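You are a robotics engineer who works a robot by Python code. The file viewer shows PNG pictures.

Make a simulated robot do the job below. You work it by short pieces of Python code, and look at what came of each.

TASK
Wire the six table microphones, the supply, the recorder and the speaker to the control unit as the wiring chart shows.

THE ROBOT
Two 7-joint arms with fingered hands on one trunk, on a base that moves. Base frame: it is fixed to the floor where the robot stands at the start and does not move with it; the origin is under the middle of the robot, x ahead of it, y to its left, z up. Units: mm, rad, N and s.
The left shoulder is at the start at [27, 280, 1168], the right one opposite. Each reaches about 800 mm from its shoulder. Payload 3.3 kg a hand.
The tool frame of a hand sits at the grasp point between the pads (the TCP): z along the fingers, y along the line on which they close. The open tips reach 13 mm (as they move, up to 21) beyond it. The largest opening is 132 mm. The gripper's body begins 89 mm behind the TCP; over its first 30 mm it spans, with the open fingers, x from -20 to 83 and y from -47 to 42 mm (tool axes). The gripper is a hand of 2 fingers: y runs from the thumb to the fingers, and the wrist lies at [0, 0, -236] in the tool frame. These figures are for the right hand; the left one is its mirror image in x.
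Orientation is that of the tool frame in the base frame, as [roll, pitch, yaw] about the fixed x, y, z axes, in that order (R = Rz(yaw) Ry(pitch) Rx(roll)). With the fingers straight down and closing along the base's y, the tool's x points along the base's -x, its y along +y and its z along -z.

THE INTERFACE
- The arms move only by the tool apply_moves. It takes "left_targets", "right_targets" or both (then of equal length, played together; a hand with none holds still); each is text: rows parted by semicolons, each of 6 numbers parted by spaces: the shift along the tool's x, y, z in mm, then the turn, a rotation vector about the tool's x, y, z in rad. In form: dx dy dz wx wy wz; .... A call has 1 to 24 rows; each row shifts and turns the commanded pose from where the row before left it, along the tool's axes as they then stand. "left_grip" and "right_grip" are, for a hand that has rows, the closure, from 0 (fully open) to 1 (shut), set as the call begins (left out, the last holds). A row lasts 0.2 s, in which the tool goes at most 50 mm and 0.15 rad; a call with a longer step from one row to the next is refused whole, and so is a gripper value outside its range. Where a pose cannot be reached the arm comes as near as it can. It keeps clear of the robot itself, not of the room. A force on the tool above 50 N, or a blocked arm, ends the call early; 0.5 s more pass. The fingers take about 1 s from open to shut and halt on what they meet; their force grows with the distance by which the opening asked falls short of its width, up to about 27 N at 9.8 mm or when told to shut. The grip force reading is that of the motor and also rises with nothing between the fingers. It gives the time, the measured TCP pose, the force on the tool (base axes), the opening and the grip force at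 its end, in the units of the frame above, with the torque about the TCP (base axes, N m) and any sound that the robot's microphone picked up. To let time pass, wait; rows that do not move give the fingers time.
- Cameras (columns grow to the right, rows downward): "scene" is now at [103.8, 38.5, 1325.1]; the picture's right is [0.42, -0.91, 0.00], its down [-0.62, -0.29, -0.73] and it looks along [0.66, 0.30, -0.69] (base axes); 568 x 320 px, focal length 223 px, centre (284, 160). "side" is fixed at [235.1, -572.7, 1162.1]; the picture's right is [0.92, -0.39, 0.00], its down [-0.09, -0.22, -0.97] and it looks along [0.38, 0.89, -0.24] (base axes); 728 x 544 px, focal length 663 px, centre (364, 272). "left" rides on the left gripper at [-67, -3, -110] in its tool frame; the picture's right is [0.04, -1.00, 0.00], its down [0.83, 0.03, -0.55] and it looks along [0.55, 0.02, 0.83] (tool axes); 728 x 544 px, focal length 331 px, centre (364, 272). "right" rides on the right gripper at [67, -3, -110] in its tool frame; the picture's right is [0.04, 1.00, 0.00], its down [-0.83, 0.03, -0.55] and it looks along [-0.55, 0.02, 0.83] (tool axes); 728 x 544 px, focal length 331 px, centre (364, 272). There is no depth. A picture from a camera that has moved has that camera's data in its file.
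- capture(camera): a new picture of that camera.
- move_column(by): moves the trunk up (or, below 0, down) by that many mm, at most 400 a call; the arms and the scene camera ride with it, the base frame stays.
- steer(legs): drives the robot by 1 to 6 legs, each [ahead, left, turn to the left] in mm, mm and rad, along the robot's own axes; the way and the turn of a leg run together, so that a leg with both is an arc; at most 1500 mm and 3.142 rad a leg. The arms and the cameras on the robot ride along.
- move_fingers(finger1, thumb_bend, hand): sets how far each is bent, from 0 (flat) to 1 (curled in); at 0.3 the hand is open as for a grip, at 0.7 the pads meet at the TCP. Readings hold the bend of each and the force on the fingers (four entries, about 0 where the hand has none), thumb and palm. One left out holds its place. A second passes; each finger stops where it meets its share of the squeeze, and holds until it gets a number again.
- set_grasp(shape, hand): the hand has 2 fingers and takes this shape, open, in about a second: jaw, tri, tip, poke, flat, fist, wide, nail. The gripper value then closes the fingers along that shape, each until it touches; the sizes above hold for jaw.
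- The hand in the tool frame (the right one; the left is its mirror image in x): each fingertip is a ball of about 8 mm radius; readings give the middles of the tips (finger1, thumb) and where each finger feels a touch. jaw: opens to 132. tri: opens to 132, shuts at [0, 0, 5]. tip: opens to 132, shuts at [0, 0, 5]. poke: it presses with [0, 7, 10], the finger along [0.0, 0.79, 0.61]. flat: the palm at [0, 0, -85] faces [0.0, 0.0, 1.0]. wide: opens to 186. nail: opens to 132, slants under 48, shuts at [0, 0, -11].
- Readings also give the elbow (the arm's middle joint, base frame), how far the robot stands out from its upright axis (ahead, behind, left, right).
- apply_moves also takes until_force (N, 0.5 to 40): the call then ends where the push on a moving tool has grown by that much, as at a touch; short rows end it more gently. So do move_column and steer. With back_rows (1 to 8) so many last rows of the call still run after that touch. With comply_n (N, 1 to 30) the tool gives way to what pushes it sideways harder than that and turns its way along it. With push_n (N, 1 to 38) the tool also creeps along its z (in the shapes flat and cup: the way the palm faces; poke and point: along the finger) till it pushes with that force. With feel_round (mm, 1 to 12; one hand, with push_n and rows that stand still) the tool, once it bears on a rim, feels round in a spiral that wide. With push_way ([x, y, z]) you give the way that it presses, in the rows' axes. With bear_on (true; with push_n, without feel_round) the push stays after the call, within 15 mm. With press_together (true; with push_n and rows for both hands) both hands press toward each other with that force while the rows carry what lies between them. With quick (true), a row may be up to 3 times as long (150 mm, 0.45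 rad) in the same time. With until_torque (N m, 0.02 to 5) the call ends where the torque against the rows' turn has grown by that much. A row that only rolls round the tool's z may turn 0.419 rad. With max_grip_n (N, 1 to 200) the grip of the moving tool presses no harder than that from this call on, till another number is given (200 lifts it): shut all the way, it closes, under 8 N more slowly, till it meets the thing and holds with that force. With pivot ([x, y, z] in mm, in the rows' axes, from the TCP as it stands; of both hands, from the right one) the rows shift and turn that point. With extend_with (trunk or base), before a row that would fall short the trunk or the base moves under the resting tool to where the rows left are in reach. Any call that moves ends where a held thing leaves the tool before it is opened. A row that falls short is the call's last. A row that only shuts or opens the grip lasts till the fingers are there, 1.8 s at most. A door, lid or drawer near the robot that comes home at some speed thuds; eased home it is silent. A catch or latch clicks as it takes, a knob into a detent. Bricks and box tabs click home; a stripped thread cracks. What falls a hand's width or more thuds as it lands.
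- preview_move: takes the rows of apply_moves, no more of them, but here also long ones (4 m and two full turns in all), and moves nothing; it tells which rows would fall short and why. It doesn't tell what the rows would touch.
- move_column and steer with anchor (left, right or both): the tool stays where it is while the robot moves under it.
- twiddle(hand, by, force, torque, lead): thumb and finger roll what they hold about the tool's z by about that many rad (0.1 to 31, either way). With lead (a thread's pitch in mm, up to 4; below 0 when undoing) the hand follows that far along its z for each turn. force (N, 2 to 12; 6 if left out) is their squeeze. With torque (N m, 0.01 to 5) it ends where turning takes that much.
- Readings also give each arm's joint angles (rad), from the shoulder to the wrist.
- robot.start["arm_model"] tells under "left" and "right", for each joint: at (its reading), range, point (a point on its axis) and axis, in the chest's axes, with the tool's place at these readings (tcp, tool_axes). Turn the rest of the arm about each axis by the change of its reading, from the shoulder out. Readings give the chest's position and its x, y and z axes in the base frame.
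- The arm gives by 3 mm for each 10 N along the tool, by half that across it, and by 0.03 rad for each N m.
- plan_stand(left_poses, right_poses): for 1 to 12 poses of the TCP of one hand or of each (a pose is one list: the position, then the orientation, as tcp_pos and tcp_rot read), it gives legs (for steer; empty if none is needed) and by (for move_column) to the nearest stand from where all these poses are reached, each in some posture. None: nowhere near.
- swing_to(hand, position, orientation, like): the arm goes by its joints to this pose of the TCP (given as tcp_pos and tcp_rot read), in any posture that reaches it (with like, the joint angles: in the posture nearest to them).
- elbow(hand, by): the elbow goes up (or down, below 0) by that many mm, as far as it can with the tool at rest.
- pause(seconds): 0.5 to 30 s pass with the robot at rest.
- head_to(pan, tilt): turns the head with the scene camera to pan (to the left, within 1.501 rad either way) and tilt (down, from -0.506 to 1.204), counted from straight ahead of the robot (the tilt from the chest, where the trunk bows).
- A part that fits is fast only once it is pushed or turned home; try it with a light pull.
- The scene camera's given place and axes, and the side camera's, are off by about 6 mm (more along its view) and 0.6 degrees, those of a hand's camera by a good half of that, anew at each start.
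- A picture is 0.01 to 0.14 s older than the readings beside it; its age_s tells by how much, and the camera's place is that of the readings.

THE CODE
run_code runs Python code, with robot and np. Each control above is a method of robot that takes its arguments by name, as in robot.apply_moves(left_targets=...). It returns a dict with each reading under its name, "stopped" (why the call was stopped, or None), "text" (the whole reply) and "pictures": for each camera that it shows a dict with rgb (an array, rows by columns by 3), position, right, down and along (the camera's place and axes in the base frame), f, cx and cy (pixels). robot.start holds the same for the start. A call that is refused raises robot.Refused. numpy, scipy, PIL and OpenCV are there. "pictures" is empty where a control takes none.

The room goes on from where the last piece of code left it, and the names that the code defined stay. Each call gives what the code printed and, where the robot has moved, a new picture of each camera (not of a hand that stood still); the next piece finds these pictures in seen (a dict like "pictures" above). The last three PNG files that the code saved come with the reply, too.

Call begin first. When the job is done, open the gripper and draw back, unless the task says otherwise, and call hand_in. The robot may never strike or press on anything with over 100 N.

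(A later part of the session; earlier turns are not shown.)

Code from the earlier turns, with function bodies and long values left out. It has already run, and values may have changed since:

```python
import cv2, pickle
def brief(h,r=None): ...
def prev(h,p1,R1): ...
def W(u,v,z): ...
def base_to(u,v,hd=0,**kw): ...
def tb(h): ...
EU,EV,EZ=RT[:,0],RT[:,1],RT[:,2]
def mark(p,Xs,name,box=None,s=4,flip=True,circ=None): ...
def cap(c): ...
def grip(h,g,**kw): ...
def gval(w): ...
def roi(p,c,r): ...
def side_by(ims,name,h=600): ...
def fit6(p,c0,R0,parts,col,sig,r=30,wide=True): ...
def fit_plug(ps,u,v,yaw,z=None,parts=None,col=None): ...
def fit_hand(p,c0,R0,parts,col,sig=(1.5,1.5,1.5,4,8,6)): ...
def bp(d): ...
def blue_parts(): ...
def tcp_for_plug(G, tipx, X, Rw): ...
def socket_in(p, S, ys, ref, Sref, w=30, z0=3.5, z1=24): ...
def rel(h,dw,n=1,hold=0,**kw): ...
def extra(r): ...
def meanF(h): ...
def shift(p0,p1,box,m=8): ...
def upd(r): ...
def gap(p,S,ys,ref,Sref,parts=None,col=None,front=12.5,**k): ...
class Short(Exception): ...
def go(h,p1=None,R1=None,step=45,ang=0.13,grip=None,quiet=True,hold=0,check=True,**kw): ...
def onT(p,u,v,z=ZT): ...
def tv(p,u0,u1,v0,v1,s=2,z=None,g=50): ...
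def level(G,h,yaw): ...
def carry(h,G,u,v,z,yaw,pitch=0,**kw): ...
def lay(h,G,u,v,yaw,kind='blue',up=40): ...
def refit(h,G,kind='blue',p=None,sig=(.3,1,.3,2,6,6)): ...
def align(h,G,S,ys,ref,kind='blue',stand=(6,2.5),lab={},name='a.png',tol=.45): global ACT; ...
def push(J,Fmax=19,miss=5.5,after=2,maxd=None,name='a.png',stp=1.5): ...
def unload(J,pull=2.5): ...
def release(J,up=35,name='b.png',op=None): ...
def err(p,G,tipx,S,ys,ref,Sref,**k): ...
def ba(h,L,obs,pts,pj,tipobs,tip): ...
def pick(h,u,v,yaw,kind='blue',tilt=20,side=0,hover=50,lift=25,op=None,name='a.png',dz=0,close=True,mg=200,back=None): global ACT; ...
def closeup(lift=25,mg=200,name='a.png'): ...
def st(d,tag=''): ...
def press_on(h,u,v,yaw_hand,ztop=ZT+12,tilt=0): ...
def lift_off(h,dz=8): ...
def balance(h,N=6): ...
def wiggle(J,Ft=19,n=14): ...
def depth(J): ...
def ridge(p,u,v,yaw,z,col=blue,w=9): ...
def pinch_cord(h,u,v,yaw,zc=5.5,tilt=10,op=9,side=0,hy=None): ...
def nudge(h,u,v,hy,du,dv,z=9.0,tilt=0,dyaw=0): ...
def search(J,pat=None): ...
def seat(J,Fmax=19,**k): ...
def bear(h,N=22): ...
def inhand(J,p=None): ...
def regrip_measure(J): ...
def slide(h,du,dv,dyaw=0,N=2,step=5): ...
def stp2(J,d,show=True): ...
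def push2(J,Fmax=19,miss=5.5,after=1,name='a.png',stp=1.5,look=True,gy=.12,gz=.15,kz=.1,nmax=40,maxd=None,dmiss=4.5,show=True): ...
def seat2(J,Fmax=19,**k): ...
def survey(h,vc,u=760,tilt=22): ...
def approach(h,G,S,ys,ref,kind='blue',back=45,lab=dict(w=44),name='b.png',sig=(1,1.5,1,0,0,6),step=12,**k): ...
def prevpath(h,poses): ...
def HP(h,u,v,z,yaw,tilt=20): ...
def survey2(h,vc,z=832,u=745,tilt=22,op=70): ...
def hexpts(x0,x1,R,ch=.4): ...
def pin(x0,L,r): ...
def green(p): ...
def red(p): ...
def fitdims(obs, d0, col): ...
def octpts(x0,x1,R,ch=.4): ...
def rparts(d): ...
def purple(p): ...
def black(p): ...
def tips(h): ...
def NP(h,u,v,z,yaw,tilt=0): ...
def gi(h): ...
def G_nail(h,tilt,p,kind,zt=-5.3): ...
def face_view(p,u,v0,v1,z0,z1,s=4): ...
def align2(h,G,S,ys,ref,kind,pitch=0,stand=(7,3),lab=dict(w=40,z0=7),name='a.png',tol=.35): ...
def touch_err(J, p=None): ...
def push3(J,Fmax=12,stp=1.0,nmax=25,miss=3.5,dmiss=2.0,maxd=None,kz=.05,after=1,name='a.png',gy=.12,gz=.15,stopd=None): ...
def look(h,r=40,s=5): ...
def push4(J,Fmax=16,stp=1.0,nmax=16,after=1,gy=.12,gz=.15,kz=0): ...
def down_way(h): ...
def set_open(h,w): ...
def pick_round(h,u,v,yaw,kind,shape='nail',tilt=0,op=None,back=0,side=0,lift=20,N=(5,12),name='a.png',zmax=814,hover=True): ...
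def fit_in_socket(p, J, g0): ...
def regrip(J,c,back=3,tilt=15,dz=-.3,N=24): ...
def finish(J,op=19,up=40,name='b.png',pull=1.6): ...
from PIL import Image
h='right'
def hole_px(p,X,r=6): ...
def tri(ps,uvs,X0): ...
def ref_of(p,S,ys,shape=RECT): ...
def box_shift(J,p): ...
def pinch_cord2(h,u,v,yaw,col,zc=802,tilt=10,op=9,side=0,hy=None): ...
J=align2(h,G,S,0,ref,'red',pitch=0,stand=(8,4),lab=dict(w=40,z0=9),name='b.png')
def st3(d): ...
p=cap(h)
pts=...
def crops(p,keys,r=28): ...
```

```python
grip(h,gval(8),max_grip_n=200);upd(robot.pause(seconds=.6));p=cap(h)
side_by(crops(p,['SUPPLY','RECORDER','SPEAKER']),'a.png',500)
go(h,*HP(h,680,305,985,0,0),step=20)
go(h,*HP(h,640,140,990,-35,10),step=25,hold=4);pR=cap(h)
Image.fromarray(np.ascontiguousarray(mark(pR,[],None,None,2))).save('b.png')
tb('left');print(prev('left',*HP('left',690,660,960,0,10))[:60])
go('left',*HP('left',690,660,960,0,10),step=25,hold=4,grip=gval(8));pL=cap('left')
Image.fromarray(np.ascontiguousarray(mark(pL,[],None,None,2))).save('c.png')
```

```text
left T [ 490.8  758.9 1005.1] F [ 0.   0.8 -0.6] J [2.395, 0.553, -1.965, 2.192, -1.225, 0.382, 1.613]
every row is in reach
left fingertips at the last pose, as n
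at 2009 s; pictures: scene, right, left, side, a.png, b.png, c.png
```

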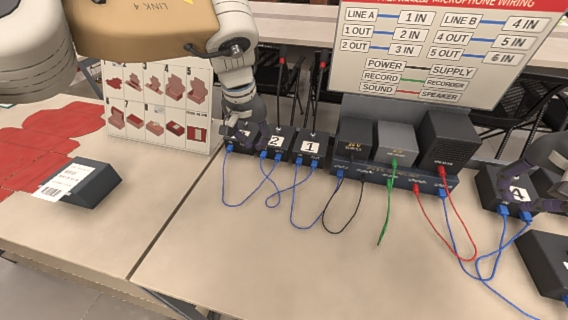

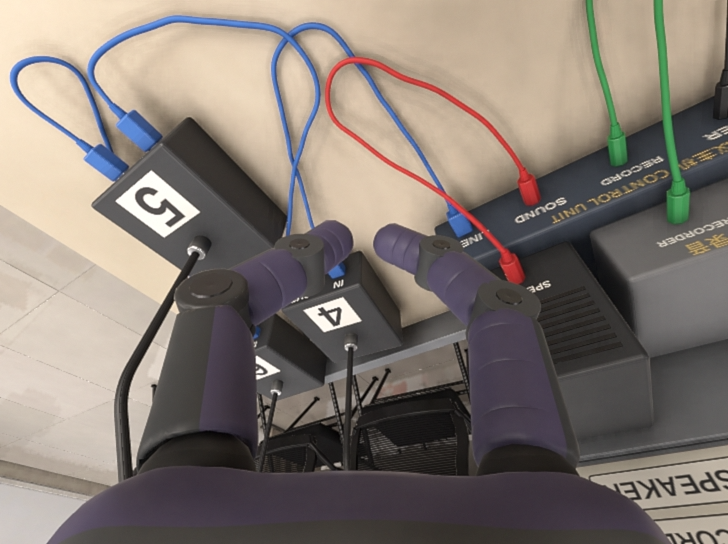

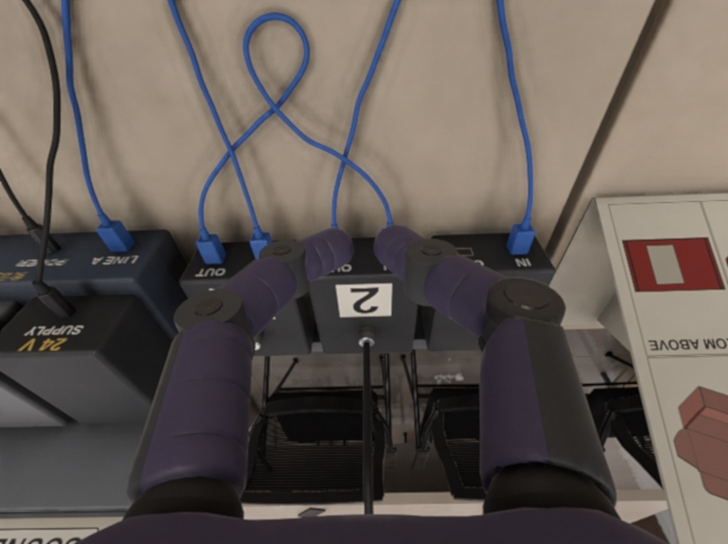

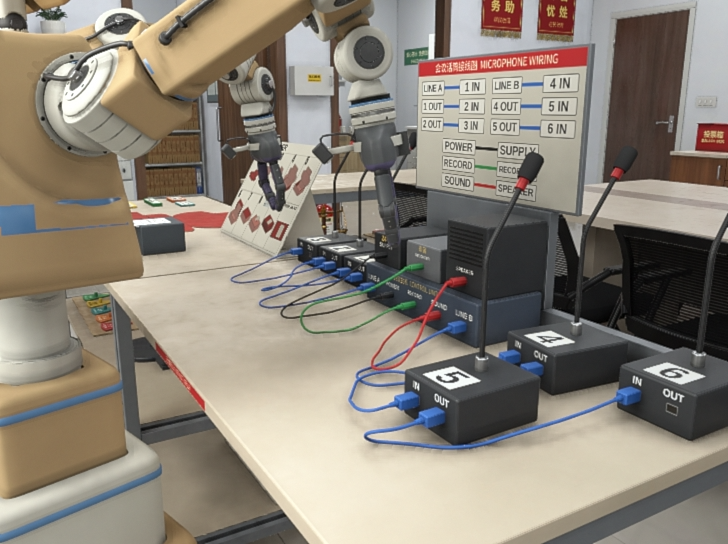

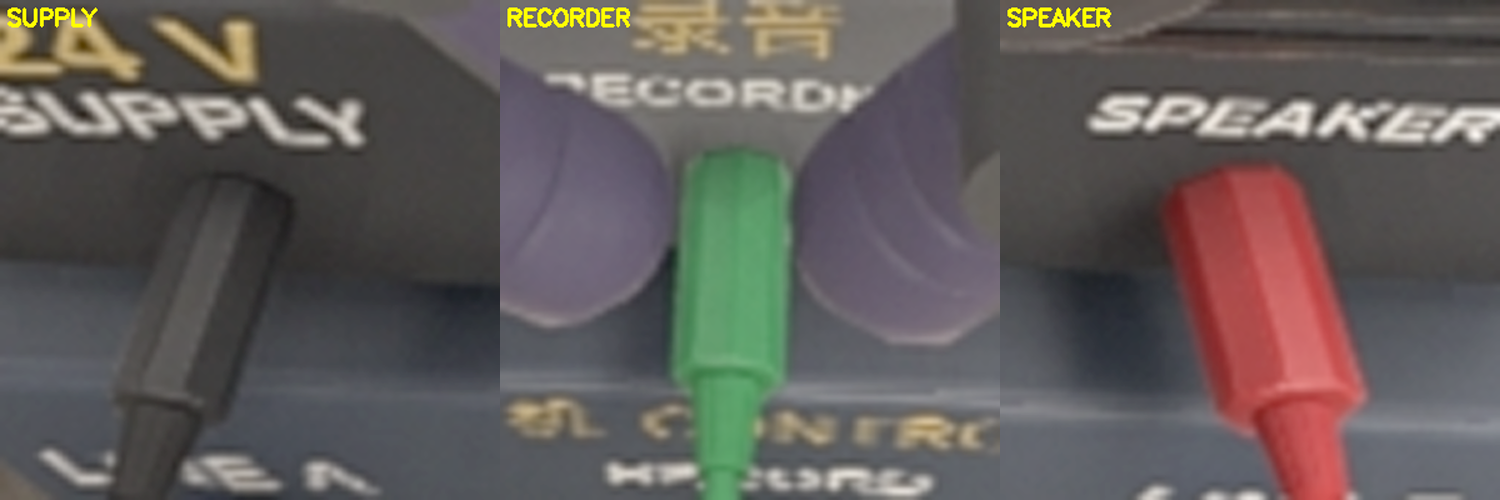

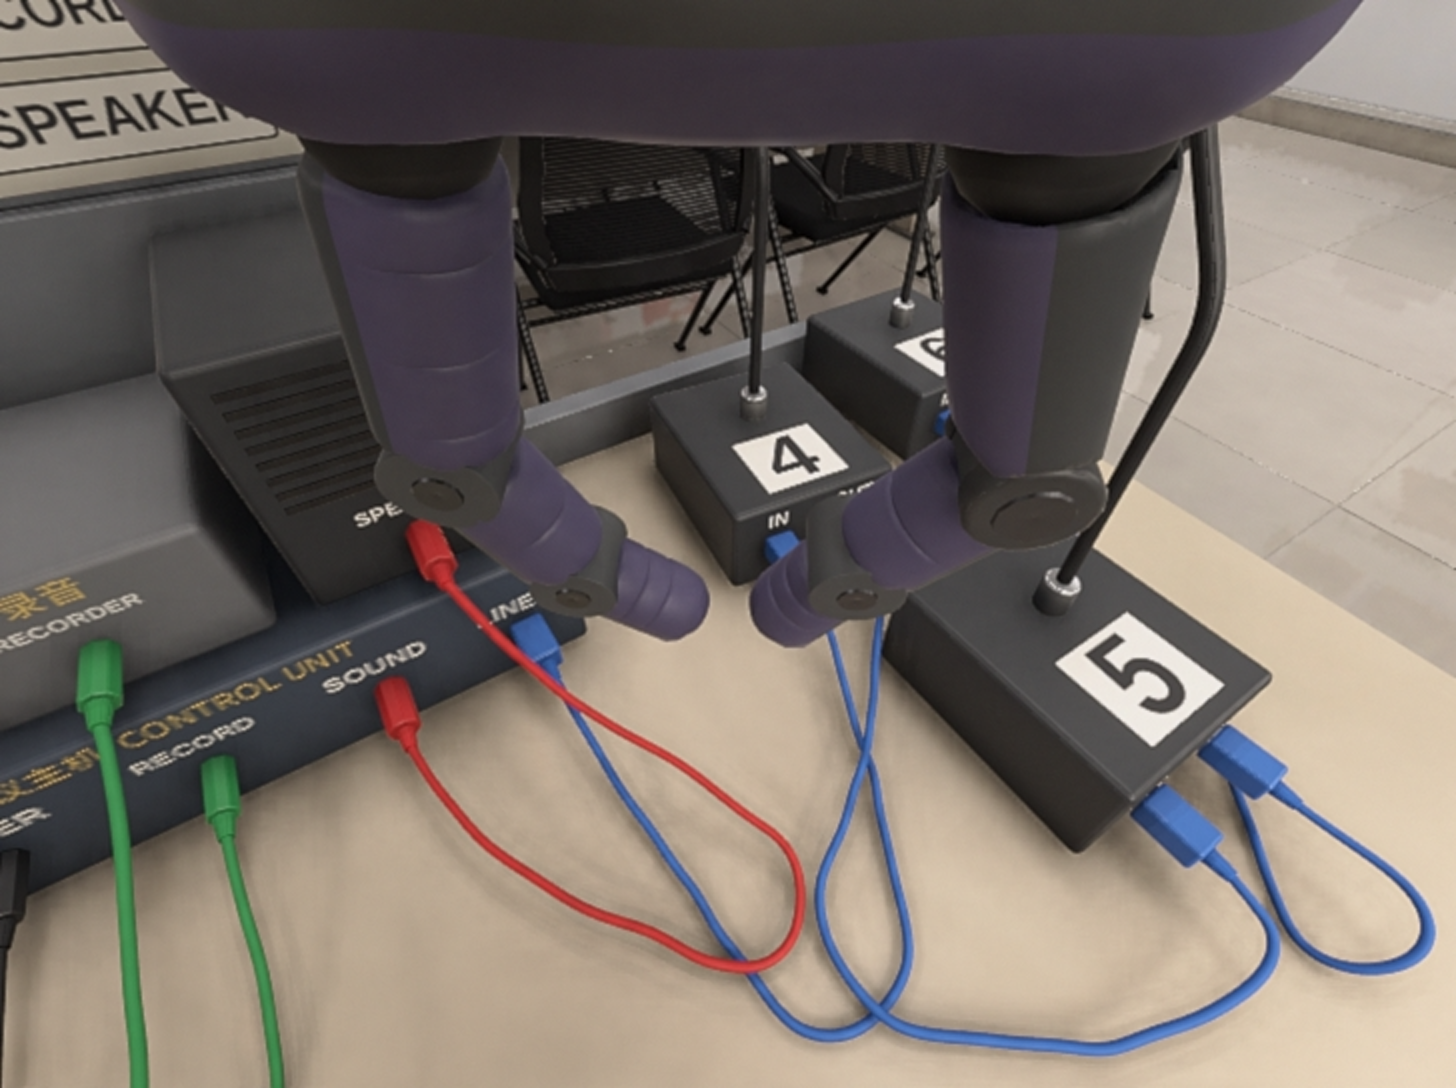

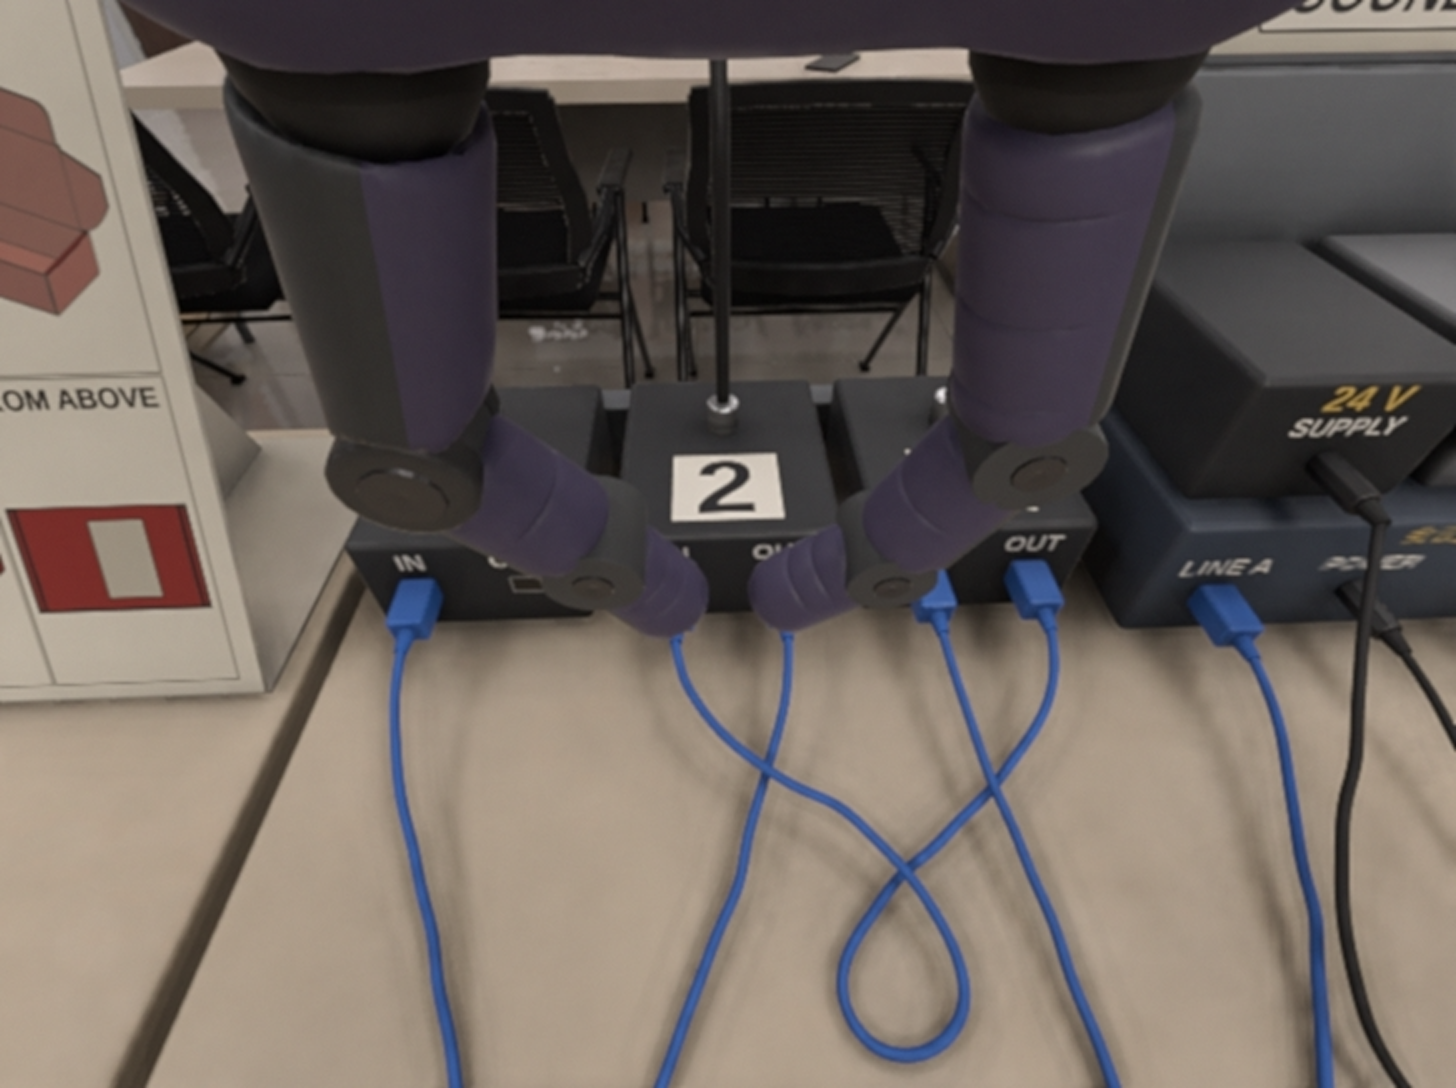

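```python
grip('left',0.0);upd(robot.pause(seconds=.5));pL=cap('left')
Image.fromarray(np.ascontiguousarray(mark(pL,[],None,(150,150,600,380),3))).save('c.png')
go('left',*HP('left',520,740,1000,0,10),step=30)
go(h,*HP(h,600,220,1000,0,10),step=25)
grip(h,0.0,max_grip_n=200);upd(robot.pause(seconds=.5))
base_to(20,450,15)
upd(robot.pause(seconds=3));brief('left');brief('right')
a=np.asarray(robot.start['pictures']['side']['rgb']).astype('uint8');b=np.asarray(cap('side')['rgb']).astype('uint8')
cr=lambda im: cv2.resize(np.ascontiguousarray(im[30:480,120:728]),None,fx=1.6,fy=1.6,interpolation=cv2.INTER_CUBIC)
Image.fromarray(np.hstack([cr(a),cr(b)])).save('a.png')
Image.fromarray(cv2.resize(cv2.addWeighted(a,.5,b,.5,0)[30:480,120:728],None,fx=2.6,fy=2.6,interpolation=cv2.INTER_CUBIC)).save('b.png')
```

```text
base [ 28.1 451.8] 15.05 None
left t 2022.1 pos [ 243.7  778.  1003.5] rot [-3.138, -0.172, 0.131] F [0.4, 0.1, -1.0] open 130.9 gf 0.2  
right t 2022.1 pos [ 389.4  270.1 1004. ] rot [3.136, 0.173, -3.02] F [-0.3, 0.5, 0.0] open 130.6 gf 0.1
at 2022 s; pictures: scene, right, left, side, c.png, a.png, b.png
```

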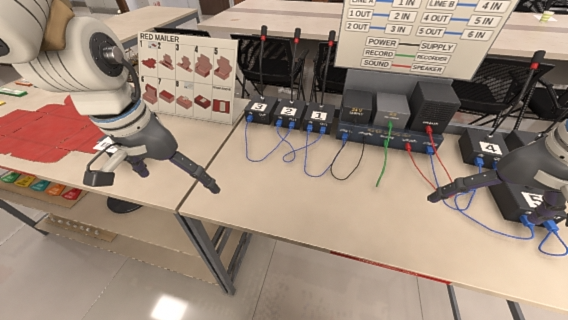

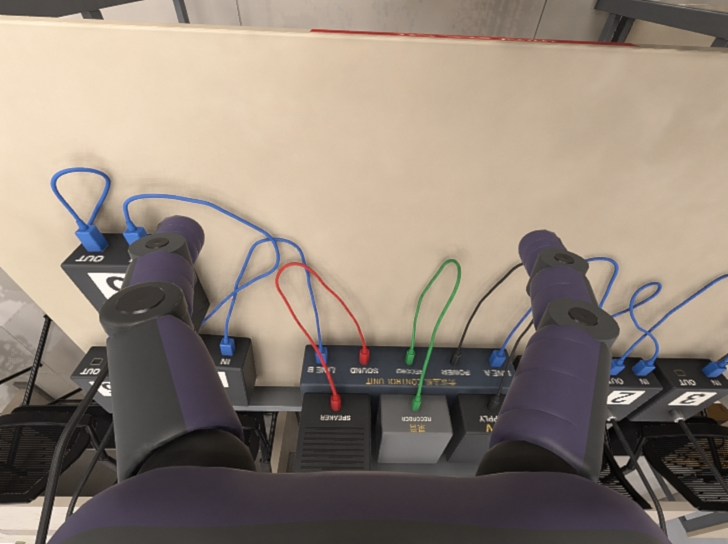

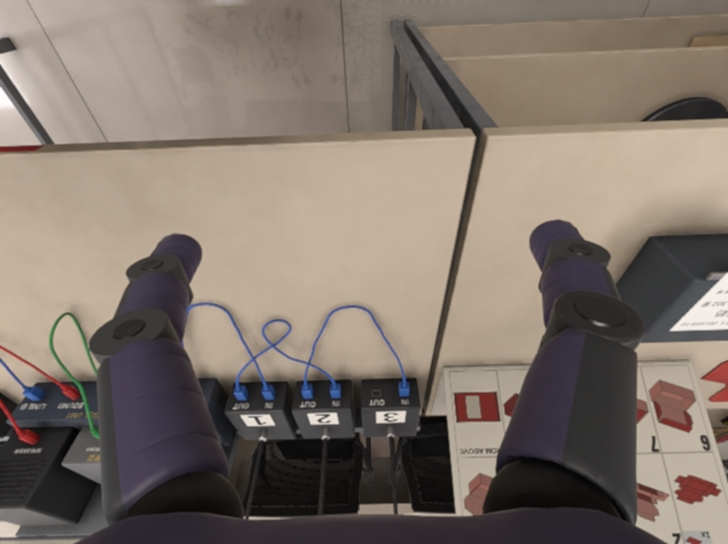

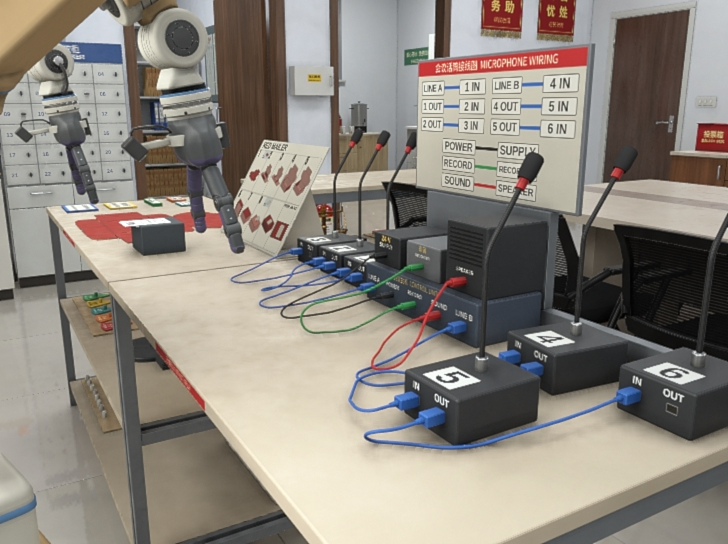

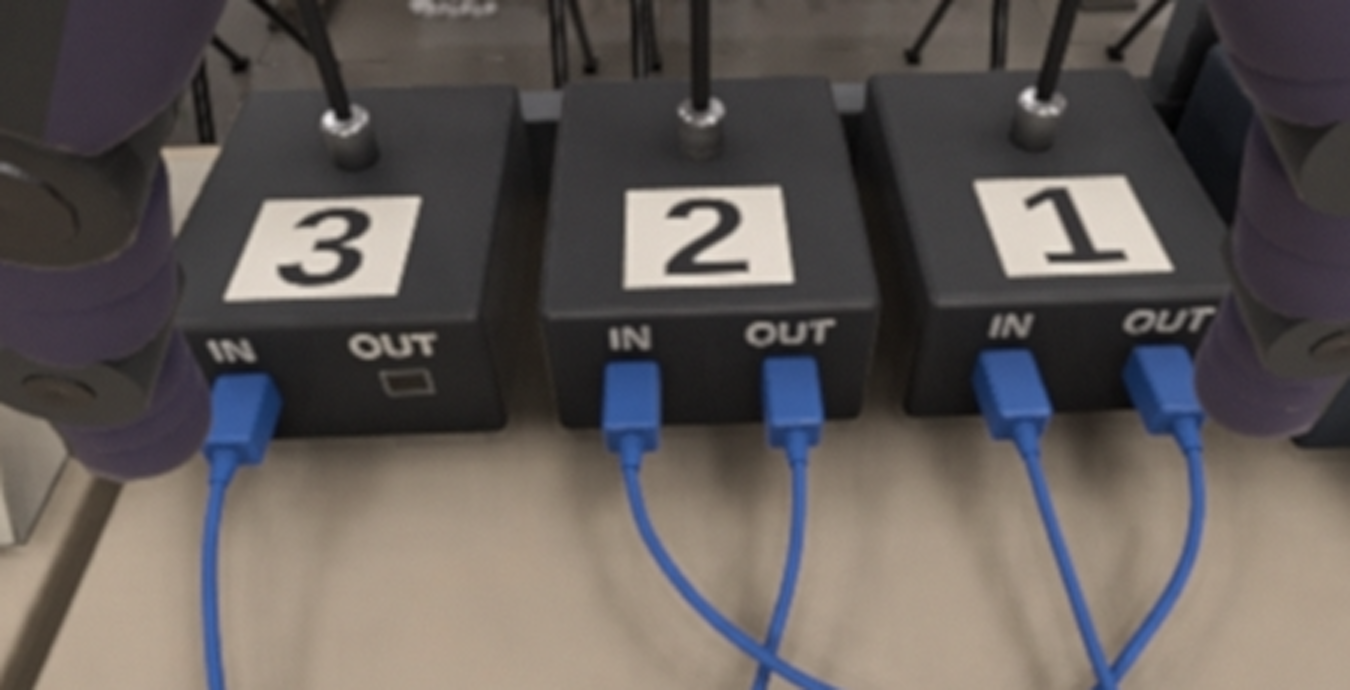

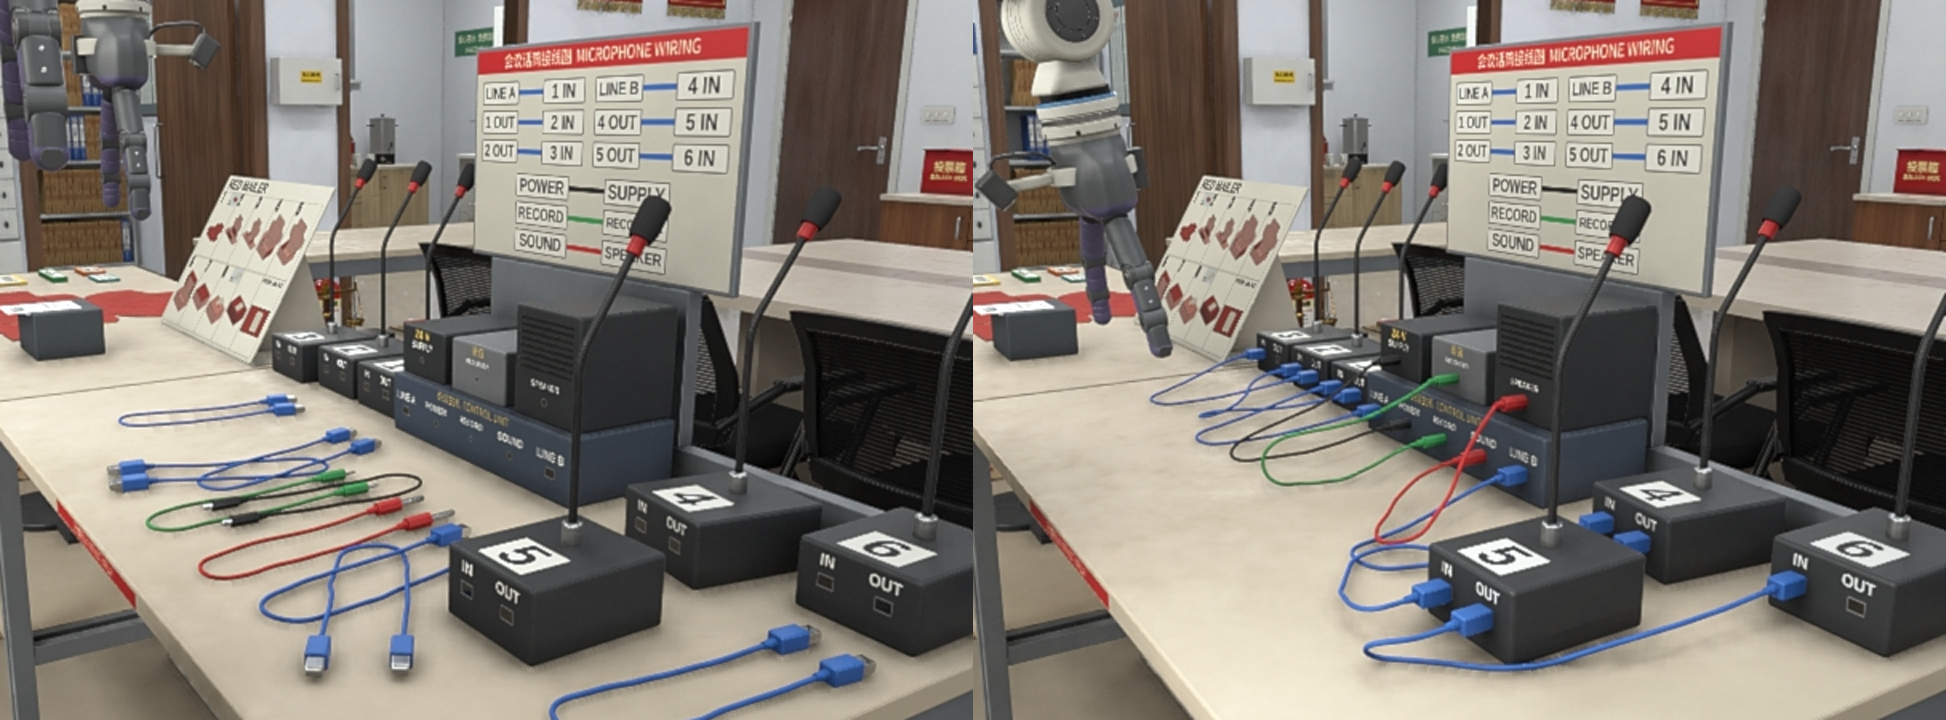

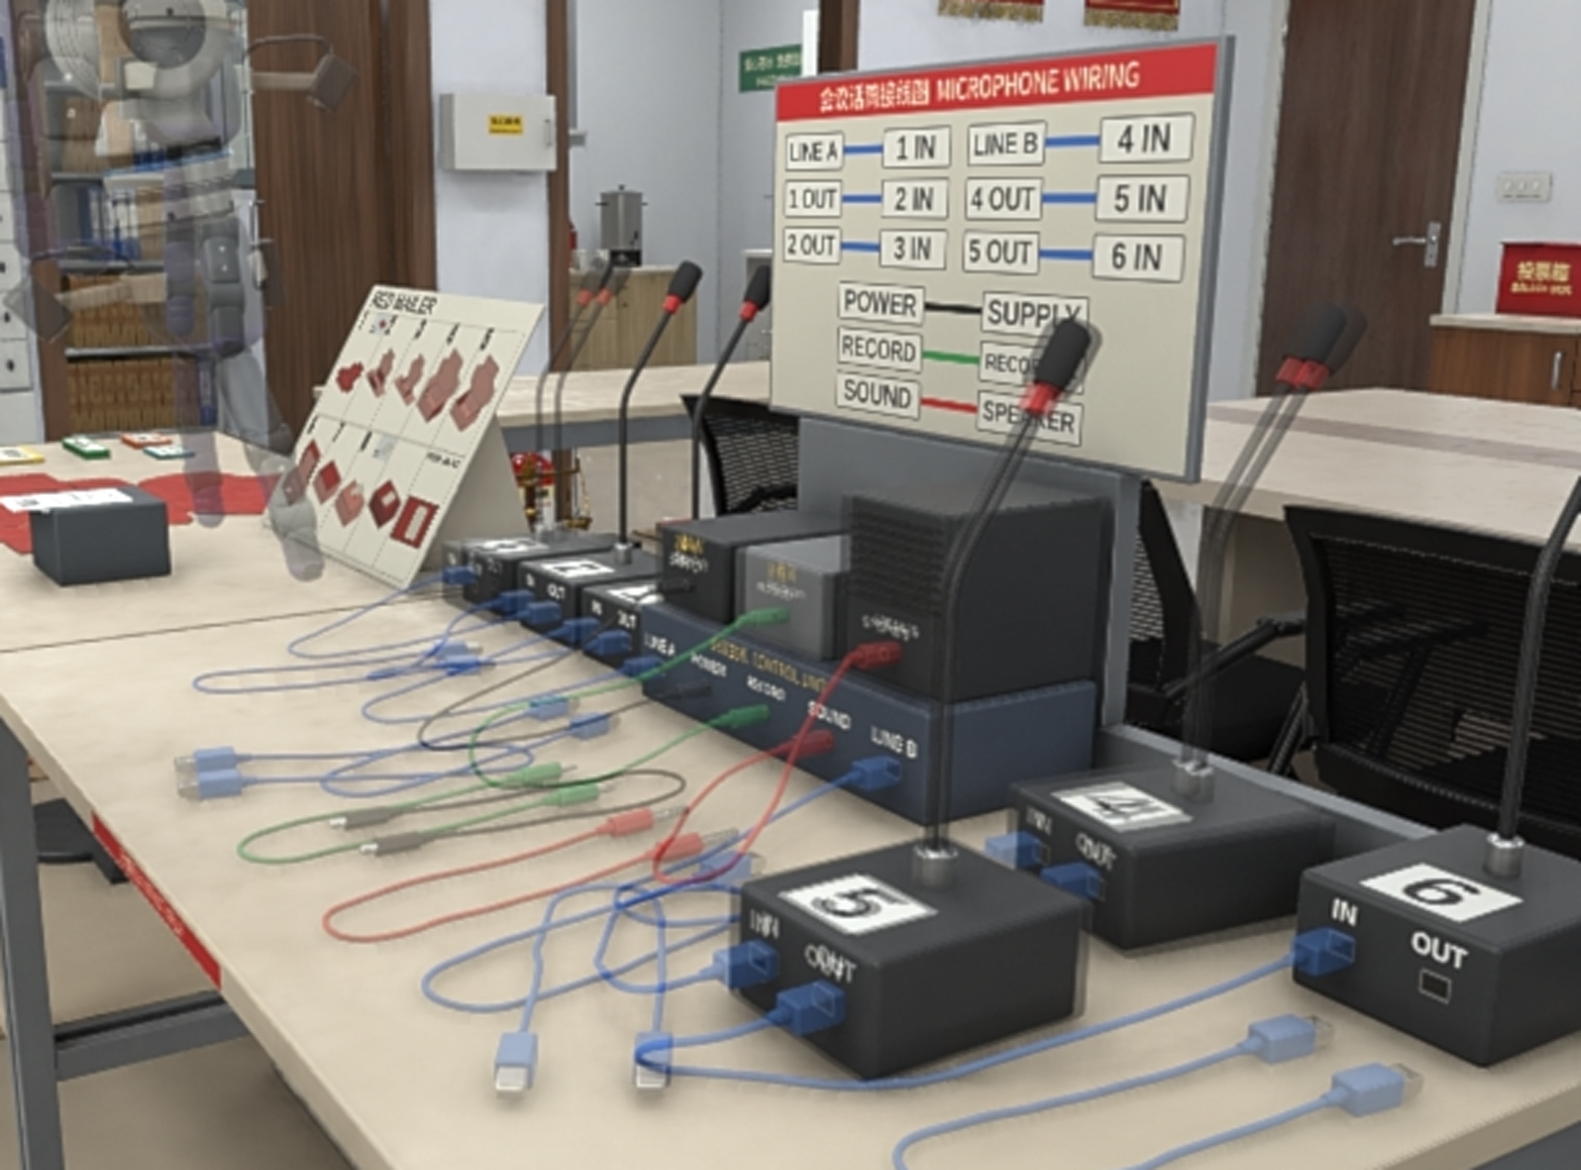

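Request:
hand_in()

```text
Handed in.
```

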